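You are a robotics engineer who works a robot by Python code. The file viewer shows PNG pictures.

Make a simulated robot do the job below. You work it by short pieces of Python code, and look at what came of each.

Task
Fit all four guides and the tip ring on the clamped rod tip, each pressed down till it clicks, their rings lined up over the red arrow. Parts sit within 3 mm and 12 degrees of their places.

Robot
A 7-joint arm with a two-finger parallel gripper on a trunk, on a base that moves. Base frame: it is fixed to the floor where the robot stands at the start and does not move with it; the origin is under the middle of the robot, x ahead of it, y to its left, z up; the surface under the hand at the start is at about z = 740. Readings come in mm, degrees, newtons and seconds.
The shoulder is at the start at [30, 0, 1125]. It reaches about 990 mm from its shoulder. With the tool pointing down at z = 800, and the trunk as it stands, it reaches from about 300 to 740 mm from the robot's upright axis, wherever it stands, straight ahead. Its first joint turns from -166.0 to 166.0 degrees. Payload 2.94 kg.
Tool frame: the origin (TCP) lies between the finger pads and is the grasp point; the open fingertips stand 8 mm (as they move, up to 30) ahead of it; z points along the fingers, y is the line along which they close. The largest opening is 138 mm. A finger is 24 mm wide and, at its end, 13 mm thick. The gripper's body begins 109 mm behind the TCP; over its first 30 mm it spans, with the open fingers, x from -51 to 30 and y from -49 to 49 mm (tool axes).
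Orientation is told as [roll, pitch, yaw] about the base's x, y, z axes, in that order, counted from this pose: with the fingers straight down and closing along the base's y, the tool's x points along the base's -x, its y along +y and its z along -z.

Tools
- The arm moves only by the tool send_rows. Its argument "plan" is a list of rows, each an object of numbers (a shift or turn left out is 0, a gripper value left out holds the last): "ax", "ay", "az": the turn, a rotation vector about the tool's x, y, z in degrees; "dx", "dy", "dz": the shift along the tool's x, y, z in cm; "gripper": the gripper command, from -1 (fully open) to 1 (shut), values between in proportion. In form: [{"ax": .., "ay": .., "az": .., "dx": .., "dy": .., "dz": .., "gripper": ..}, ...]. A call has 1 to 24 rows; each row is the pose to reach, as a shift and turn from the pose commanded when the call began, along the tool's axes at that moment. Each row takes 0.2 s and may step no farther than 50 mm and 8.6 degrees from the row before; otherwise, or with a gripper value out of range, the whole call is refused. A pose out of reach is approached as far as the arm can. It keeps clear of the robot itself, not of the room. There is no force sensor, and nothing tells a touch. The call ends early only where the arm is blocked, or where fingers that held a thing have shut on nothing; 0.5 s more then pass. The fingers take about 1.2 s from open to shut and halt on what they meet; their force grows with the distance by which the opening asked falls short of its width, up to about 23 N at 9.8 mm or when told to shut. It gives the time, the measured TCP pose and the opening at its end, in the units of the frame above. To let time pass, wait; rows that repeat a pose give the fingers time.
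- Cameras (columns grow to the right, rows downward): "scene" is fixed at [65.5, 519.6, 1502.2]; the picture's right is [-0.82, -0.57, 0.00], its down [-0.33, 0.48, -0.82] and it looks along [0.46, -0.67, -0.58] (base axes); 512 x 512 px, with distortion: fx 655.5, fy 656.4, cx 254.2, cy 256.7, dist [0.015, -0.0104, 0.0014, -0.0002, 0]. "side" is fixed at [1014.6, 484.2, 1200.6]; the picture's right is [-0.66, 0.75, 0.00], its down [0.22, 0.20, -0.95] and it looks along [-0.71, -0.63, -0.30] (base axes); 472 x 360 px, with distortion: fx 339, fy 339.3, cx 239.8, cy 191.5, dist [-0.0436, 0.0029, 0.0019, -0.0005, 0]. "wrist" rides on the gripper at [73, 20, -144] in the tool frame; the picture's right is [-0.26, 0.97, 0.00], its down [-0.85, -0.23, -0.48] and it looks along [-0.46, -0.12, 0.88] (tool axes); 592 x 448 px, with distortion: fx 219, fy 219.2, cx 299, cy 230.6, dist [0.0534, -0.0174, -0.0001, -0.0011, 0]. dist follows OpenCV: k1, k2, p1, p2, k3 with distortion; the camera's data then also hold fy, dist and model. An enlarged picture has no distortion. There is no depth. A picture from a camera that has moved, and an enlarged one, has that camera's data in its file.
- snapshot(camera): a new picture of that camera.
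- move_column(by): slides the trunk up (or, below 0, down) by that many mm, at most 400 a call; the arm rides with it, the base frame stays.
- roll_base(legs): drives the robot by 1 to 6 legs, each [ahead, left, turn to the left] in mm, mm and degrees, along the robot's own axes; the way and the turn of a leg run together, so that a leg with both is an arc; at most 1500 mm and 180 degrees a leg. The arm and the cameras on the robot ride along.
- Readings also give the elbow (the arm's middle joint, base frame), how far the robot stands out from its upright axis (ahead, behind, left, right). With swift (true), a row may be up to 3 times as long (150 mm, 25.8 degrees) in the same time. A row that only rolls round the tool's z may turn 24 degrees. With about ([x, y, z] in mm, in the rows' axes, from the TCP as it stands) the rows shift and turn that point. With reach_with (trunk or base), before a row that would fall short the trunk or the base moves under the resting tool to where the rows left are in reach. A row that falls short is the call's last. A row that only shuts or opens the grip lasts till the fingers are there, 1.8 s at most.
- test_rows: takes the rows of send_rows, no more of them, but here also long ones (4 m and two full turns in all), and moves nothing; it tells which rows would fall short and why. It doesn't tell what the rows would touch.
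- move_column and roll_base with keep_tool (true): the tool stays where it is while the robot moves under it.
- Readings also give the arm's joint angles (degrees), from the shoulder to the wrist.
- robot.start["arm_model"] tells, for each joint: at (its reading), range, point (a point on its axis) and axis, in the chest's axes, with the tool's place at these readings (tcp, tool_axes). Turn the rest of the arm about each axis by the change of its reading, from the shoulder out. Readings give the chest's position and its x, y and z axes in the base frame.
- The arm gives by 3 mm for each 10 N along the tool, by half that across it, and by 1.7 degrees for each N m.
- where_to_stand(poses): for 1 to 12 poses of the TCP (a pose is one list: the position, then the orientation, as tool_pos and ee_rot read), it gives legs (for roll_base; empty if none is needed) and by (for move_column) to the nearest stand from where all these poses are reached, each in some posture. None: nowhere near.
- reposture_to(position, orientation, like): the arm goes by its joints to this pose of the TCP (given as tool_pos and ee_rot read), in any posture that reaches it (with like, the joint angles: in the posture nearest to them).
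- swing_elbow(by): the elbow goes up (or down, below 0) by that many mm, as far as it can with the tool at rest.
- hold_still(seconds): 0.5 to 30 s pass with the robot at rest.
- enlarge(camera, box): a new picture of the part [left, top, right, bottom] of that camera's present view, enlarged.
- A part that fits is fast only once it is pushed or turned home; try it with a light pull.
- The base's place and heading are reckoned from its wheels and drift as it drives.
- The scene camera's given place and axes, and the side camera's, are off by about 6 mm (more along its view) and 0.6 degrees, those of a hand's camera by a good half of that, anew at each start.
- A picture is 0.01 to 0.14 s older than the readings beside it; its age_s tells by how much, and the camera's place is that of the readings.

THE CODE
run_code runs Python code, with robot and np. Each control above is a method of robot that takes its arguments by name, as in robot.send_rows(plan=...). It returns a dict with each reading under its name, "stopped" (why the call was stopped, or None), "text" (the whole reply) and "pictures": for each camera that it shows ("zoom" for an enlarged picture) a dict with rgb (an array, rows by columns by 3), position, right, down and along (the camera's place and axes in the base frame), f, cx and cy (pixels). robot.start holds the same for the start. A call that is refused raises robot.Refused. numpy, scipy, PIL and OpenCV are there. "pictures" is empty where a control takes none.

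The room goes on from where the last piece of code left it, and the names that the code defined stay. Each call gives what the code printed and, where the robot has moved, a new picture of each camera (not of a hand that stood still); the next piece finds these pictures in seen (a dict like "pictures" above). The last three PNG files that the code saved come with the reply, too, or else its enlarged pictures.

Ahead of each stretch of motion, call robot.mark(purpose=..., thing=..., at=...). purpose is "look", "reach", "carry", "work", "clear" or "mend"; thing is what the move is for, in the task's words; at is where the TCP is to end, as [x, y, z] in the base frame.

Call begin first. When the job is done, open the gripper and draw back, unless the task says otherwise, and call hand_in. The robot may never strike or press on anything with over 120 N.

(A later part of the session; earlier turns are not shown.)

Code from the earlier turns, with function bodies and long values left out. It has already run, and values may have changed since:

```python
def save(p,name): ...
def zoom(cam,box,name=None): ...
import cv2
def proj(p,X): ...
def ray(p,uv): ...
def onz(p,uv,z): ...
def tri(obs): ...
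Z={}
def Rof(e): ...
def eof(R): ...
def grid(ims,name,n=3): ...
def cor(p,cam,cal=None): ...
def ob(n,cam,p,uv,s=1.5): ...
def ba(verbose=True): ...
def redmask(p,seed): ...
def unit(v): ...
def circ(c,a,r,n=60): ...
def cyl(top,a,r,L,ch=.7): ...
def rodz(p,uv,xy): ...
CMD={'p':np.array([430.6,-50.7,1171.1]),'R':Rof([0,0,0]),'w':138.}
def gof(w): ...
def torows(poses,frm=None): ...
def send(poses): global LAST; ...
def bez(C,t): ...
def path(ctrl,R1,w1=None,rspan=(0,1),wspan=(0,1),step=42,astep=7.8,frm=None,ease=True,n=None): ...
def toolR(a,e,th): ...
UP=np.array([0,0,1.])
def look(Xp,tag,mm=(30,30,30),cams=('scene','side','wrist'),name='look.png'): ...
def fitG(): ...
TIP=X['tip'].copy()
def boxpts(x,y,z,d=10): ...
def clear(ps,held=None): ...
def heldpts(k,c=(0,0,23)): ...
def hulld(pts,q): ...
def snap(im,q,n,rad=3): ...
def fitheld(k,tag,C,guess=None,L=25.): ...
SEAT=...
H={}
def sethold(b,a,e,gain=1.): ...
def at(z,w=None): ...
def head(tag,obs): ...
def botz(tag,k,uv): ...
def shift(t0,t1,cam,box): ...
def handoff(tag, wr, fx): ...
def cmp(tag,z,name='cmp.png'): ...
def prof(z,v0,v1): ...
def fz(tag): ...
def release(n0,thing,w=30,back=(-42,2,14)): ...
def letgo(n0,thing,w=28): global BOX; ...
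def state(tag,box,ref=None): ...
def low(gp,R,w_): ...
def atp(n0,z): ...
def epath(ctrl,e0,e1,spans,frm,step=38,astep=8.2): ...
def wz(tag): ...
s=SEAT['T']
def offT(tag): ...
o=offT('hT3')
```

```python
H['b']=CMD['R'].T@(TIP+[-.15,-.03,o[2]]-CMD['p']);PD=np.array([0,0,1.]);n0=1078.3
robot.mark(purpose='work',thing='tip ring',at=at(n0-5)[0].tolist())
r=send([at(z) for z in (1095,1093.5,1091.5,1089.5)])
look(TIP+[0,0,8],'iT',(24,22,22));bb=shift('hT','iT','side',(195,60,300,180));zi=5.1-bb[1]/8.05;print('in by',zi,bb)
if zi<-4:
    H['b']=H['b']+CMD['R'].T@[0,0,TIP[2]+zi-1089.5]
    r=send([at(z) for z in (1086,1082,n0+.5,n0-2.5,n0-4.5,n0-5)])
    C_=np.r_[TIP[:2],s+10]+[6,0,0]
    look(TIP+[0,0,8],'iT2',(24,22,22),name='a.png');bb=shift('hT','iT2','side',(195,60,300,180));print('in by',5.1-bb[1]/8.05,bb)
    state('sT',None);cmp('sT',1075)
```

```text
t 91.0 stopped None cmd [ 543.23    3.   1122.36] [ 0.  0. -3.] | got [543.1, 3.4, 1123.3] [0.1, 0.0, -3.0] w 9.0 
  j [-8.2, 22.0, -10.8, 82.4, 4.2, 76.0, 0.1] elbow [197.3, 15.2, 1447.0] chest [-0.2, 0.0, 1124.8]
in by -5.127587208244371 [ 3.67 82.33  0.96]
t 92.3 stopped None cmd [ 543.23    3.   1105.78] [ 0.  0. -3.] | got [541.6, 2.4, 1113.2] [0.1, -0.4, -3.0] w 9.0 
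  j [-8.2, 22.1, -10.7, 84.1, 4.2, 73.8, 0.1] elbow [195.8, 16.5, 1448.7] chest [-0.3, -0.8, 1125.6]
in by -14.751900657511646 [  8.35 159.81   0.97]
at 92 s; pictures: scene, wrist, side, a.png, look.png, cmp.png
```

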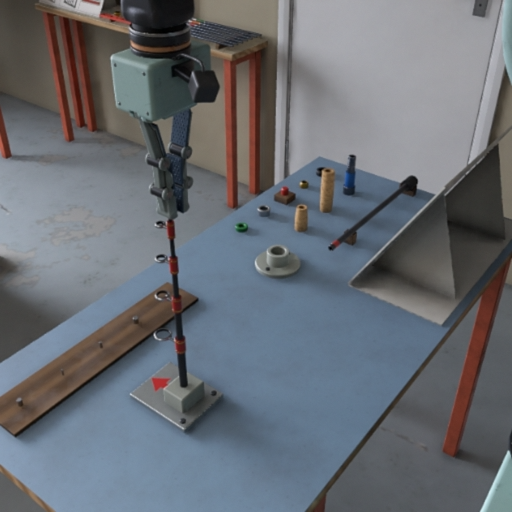

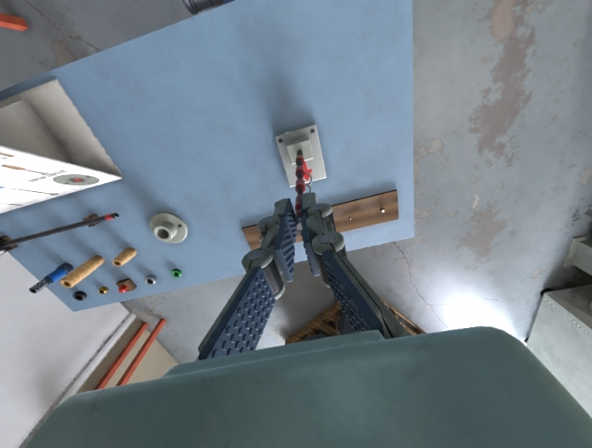

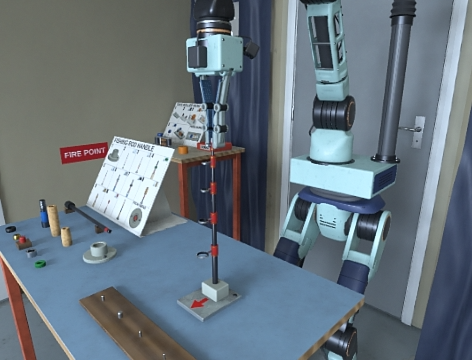

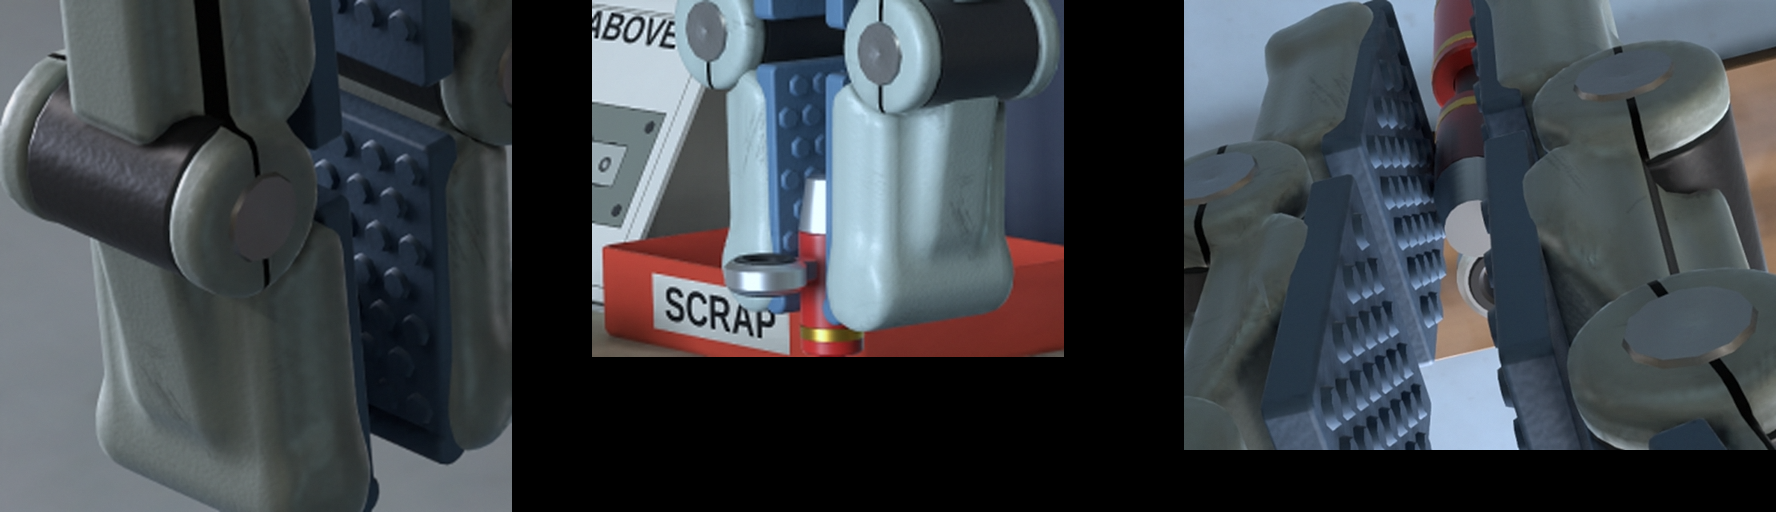

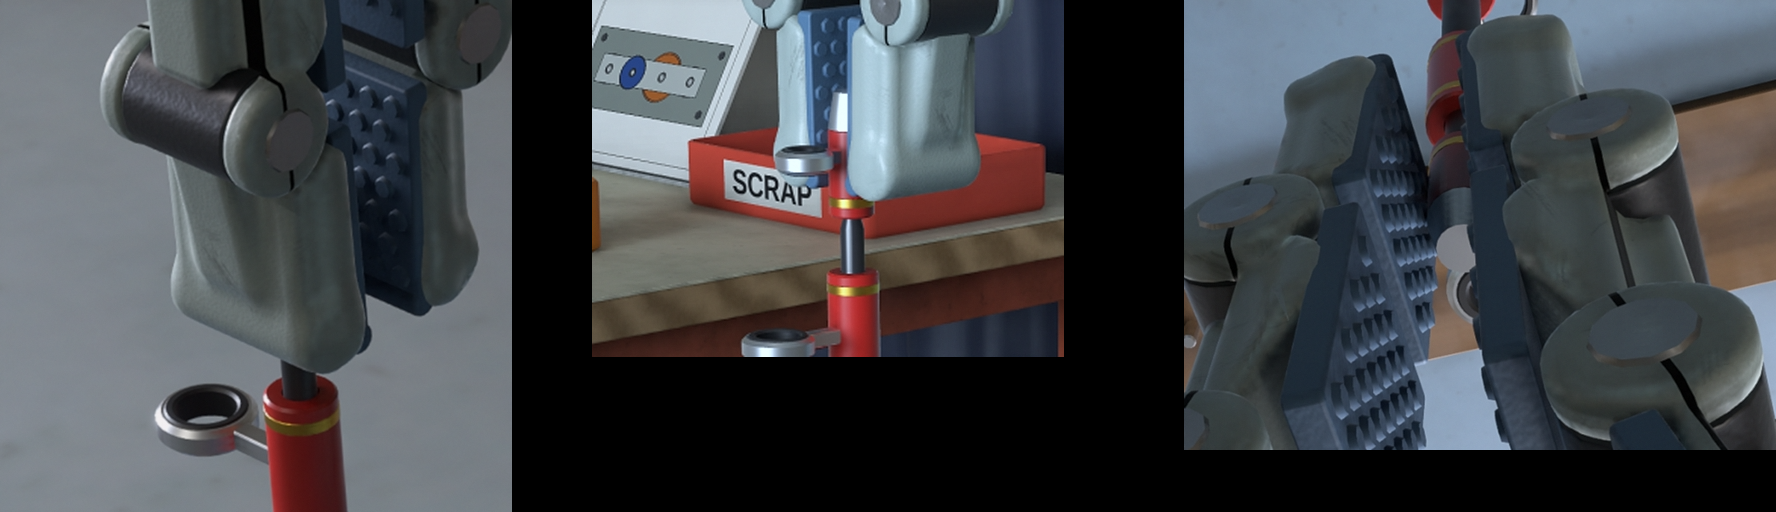

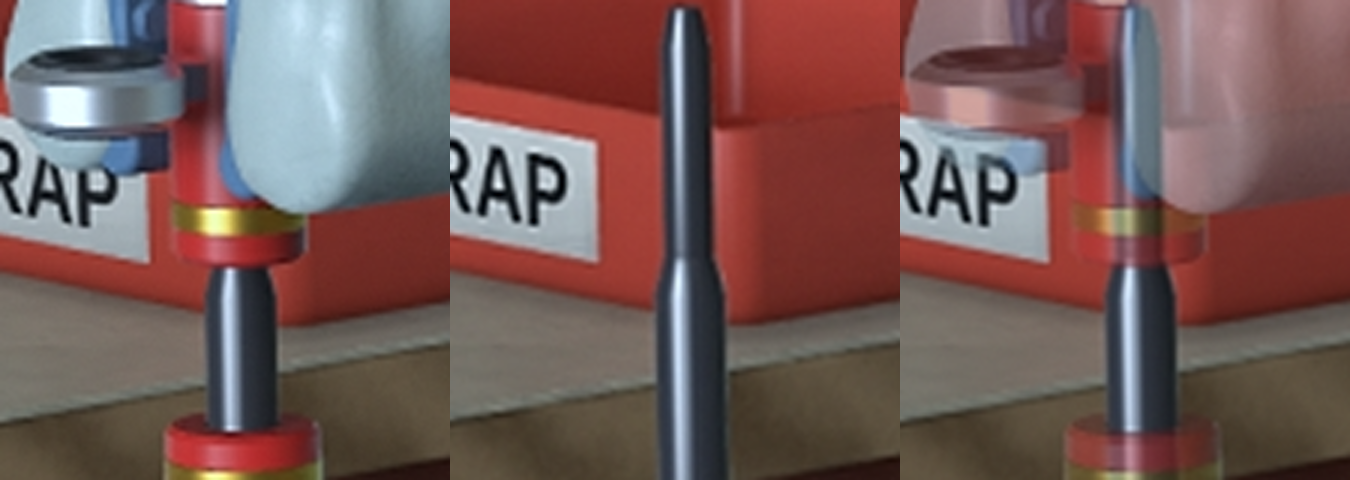

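```python
p=cor(Z['side','hT'],'side');k=(proj(p,TIP-[0,0,5])-proj(p,TIP+[0,0,5]))[0,1]/10
zn=np.mean([1122.36-(159.81-82.33)/k,1128.68-(159.81-34.6)/k]);print(k,zn)
pn=np.r_[CMD['p'][:2],zn];Rn=CMD['R'];RB=(185,145,238,178)
robot.mark(purpose='work',thing='tip ring',at=(pn+PD).tolist())
r=send([(pn+z*PD,Rn,None) for z in (-2.5,0,.7,.9,1.)]);state('pT',RB,'sT')
```

```text
7.268556963913238 1111.5770673789646
t 93.4 stopped None cmd [ 543.23    3.   1112.58] [ 0.  0. -3.] | got [541.8, 2.5, 1113.2] [0.1, 0.0, -3.0] w 9.0 
  j [-8.2, 22.2, -10.7, 83.8, 4.2, 74.4, 0.1] elbow [195.1, 16.2, 1446.1] chest [0.2, 0.5, 1125.4]
pT part up mm -0.06 hand body up mm -0.01 far px [-3.92  6.15  1.  ]
at 93 s; pictures: scene, wrist, side, look.png
```

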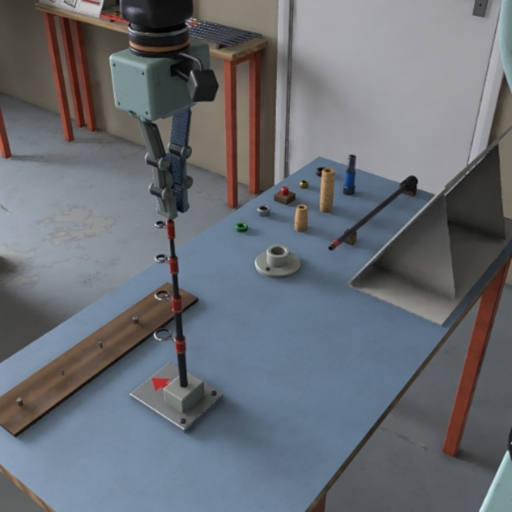

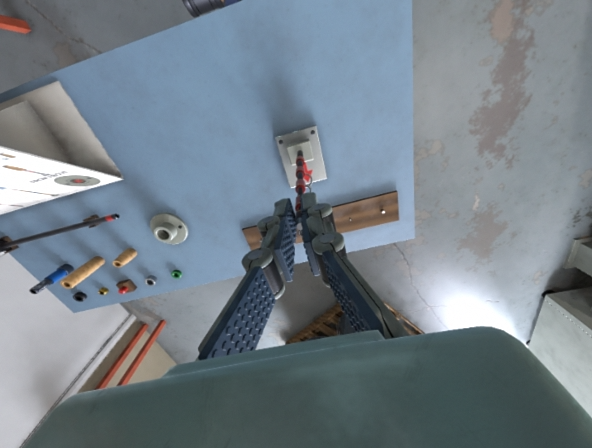

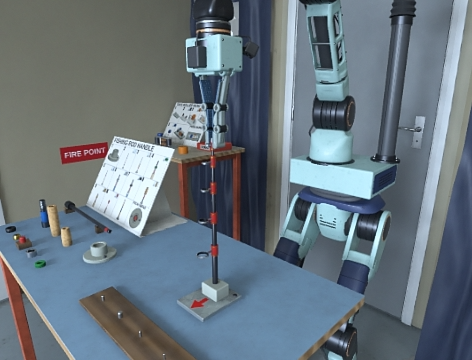

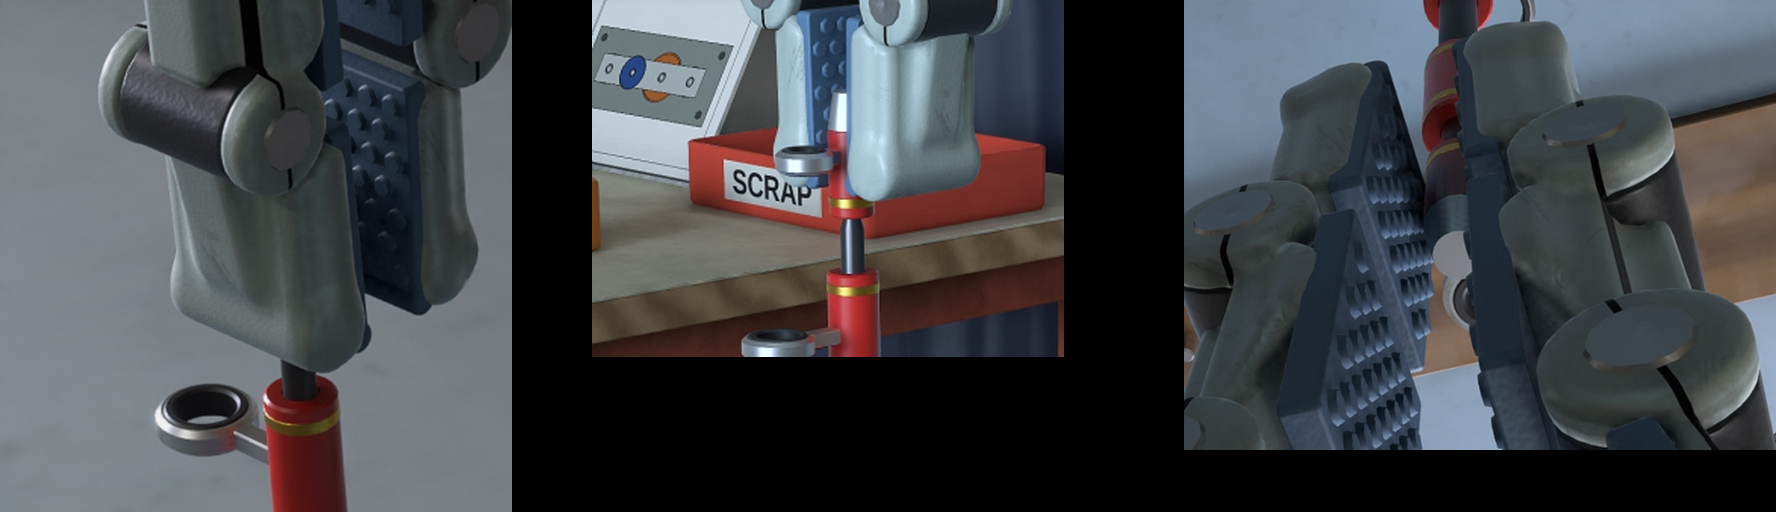

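```python
n0=zn+(H['R']@H['b'])[2]+.3
letgo(n0,'tip ring',30)
look(C_,'rT',(34,34,28));print(shift('sT','rT','side',RB))
```

```text
t 94.3 stopped None cmd [ 543.23    3.   1111.28] [ 0.  0. -3.] | got [541.9, 2.5, 1113.4] [0.1, 0.0, -3.0] w 29.6 
  j [-8.2, 22.3, -10.6, 83.7, 4.2, 74.4, 0.1] elbow [198.9, 14.9, 1446.6] chest [-0.2, 0.5, 1125.5]
hand moved up 0.26490792451335426 so the pull was 1.5649079245133088 mm [-0.19 -0.93  1.  ]
[-0.8   0.02  0.89]
at 94 s; pictures: scene, wrist, side, look.png
```

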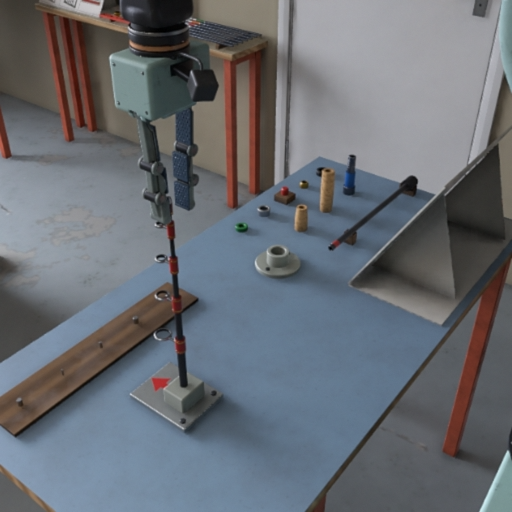

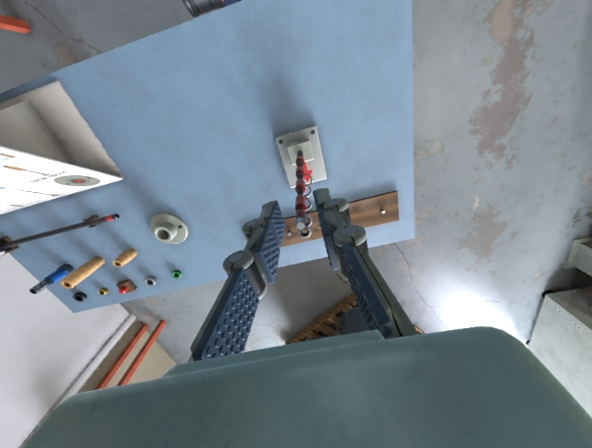

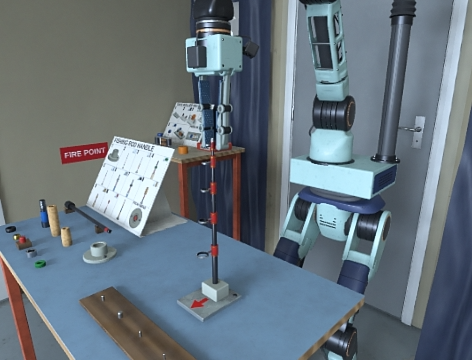

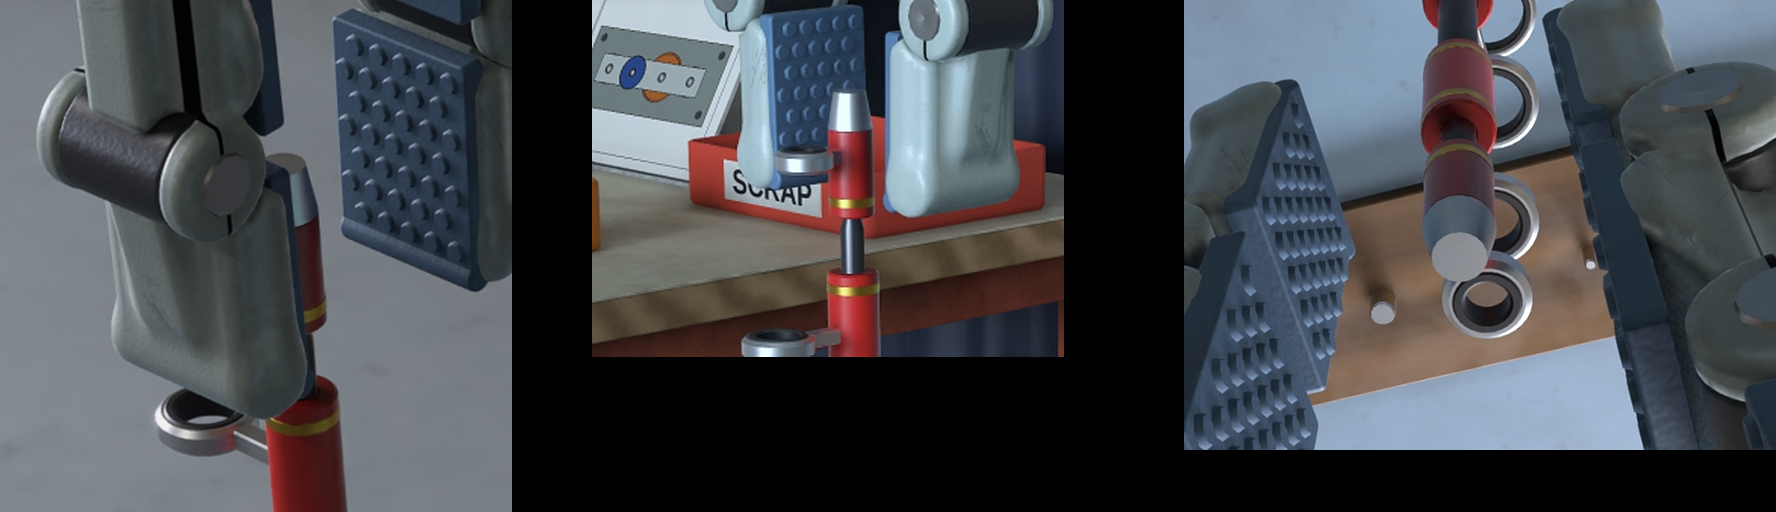

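```python
end=CMD['p']+[-75,0,80]
robot.mark(purpose='clear',thing='tip ring',at=end.tolist())
r=send(path([CMD['p']+[-5,0,55],end],CMD['R'],100,wspan=(0,.7),step=38))
ia=[];ib=[]
for k in 'BACDT':
    i=look(np.r_[TIP[:2],SEAT[k]+12]+[14,0,0],'F'+k,(34,30),('scene','side'),name='tmp.png');ia.append(i[0]);ib.append(i[1])
import os;os.remove('tmp.png')
i=look(np.r_[TIP[:2],950]+[15,0,0],'Fw',(130,),('wrist',),name='w.png')
grid(ia,'scene.png');grid(ib,'side.png')
```

```text
t 95.9 stopped None cmd [ 468.23    3.   1191.28] [ 0.  0. -3.] | got [468.4, 2.6, 1191.1] [0.0, -0.1, -3.0] w 99.2 
  j [-9.6, 8.4, -10.5, 89.3, 1.5, 82.3, 1.9] elbow [118.9, 7.4, 1474.6] chest [-0.2, 0.5, 1125.5]
at 96 s; pictures: scene, wrist, side, w.png, scene.png, side.png
```

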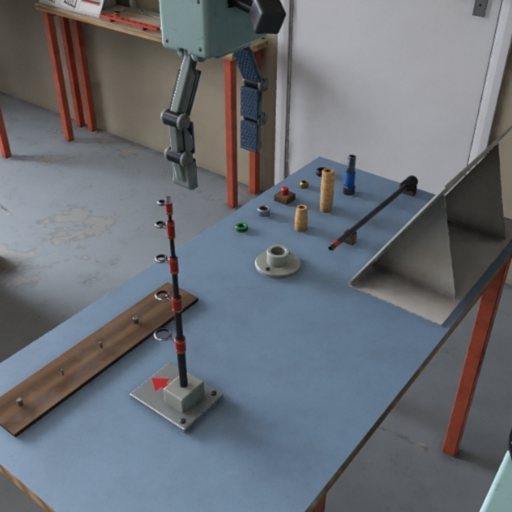

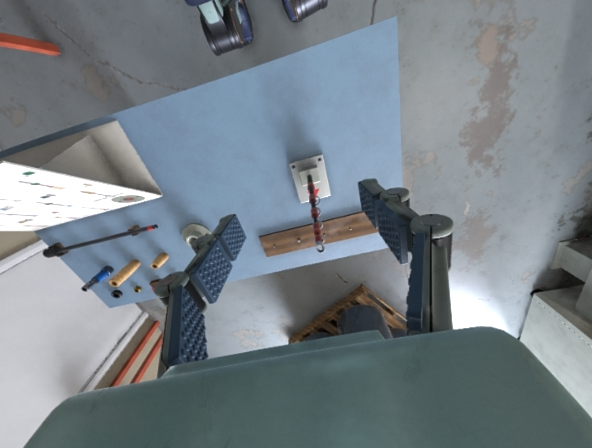

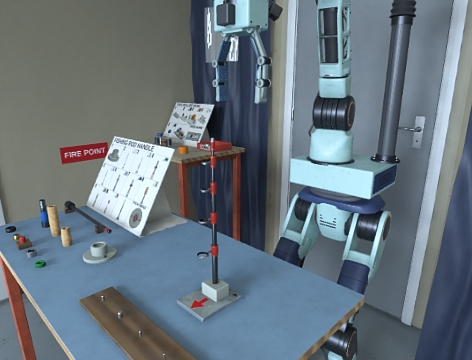

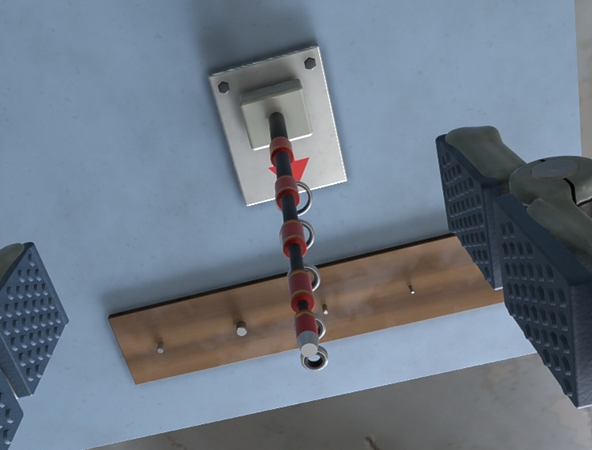

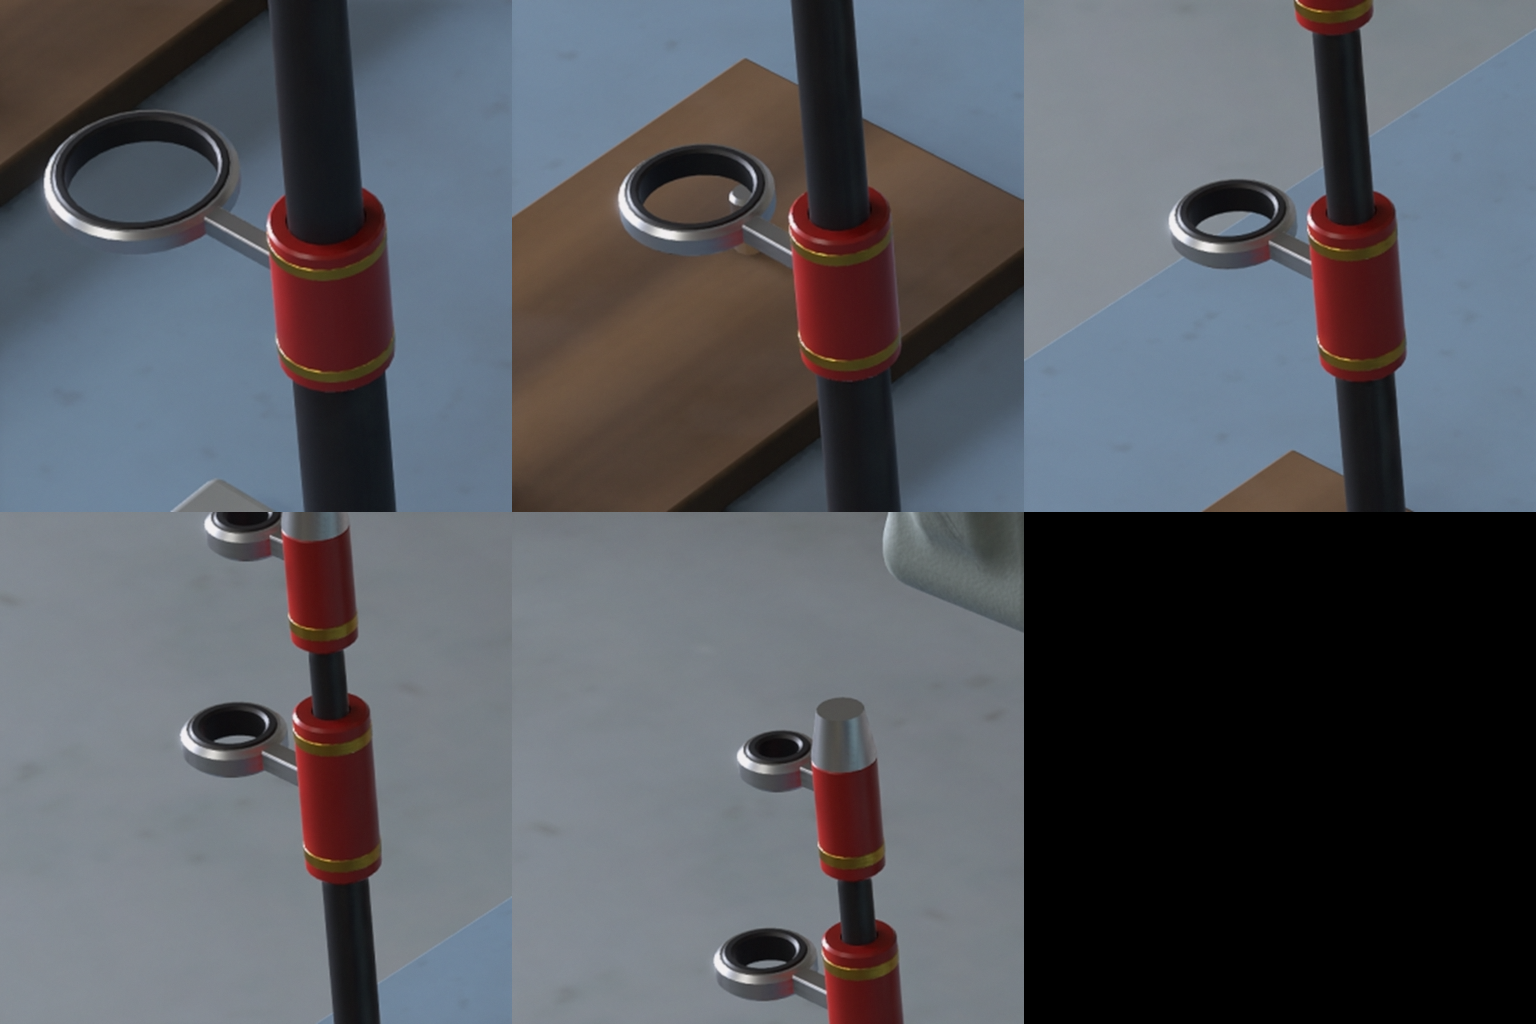

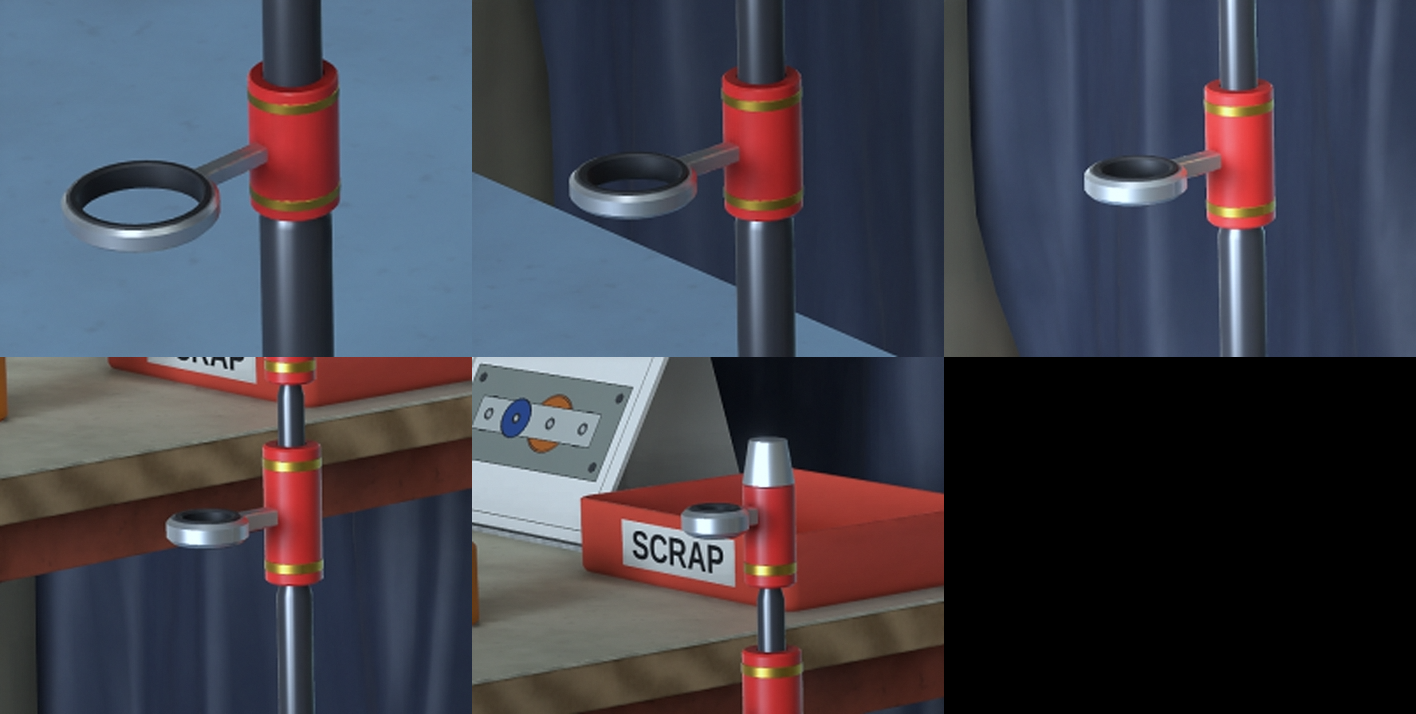

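```python
for k,sc_,sd_,bv,z_ in [('B',(142,170),(141,194),222,848.4),('A',(185,187),(161,173),221,923.9),('C',(208,211),(191,168),229,989.1),('D',(233,214),(207,159),229,1044.2),('T',(265,235),(243,152),231.5,botz('sT','T',218.5))]:
    print(k,'bottom',round(botz('F'+k,k,bv),1),'when pressed',round(z_,1),end=' ');head('F'+k,{'scene':sc_,'side':sd_})
```

```text
B bottom 848.5 when pressed 848.4 ring [582.48   1.92 863.02] [0.0, 0.0] r 34.0 heading -1.9
A bottom 923.9 when pressed 923.9 ring [576.5    0.97 938.07] [0.0, 0.0] r 28.1 heading -4.2
C bottom 989.1 when pressed 989.1 ring [ 571.56    1.77 1003.24] [0.2, 0.2] r 23.1 heading -3.2
D bottom 1044.2 when pressed 1044.2 ring [ 567.68    1.68 1058.28] [0.2, 0.2] r 19.3 heading -4.1
T bottom 1079.3 when pressed 1079.4 ring [ 560.78    2.72 1093.24] [0.2, 0.2] r 12.3 heading -1.5
at 96 s; pictures: none, as the robot has not moved
```

Request:
hand_in()

```text
Handed in.
```

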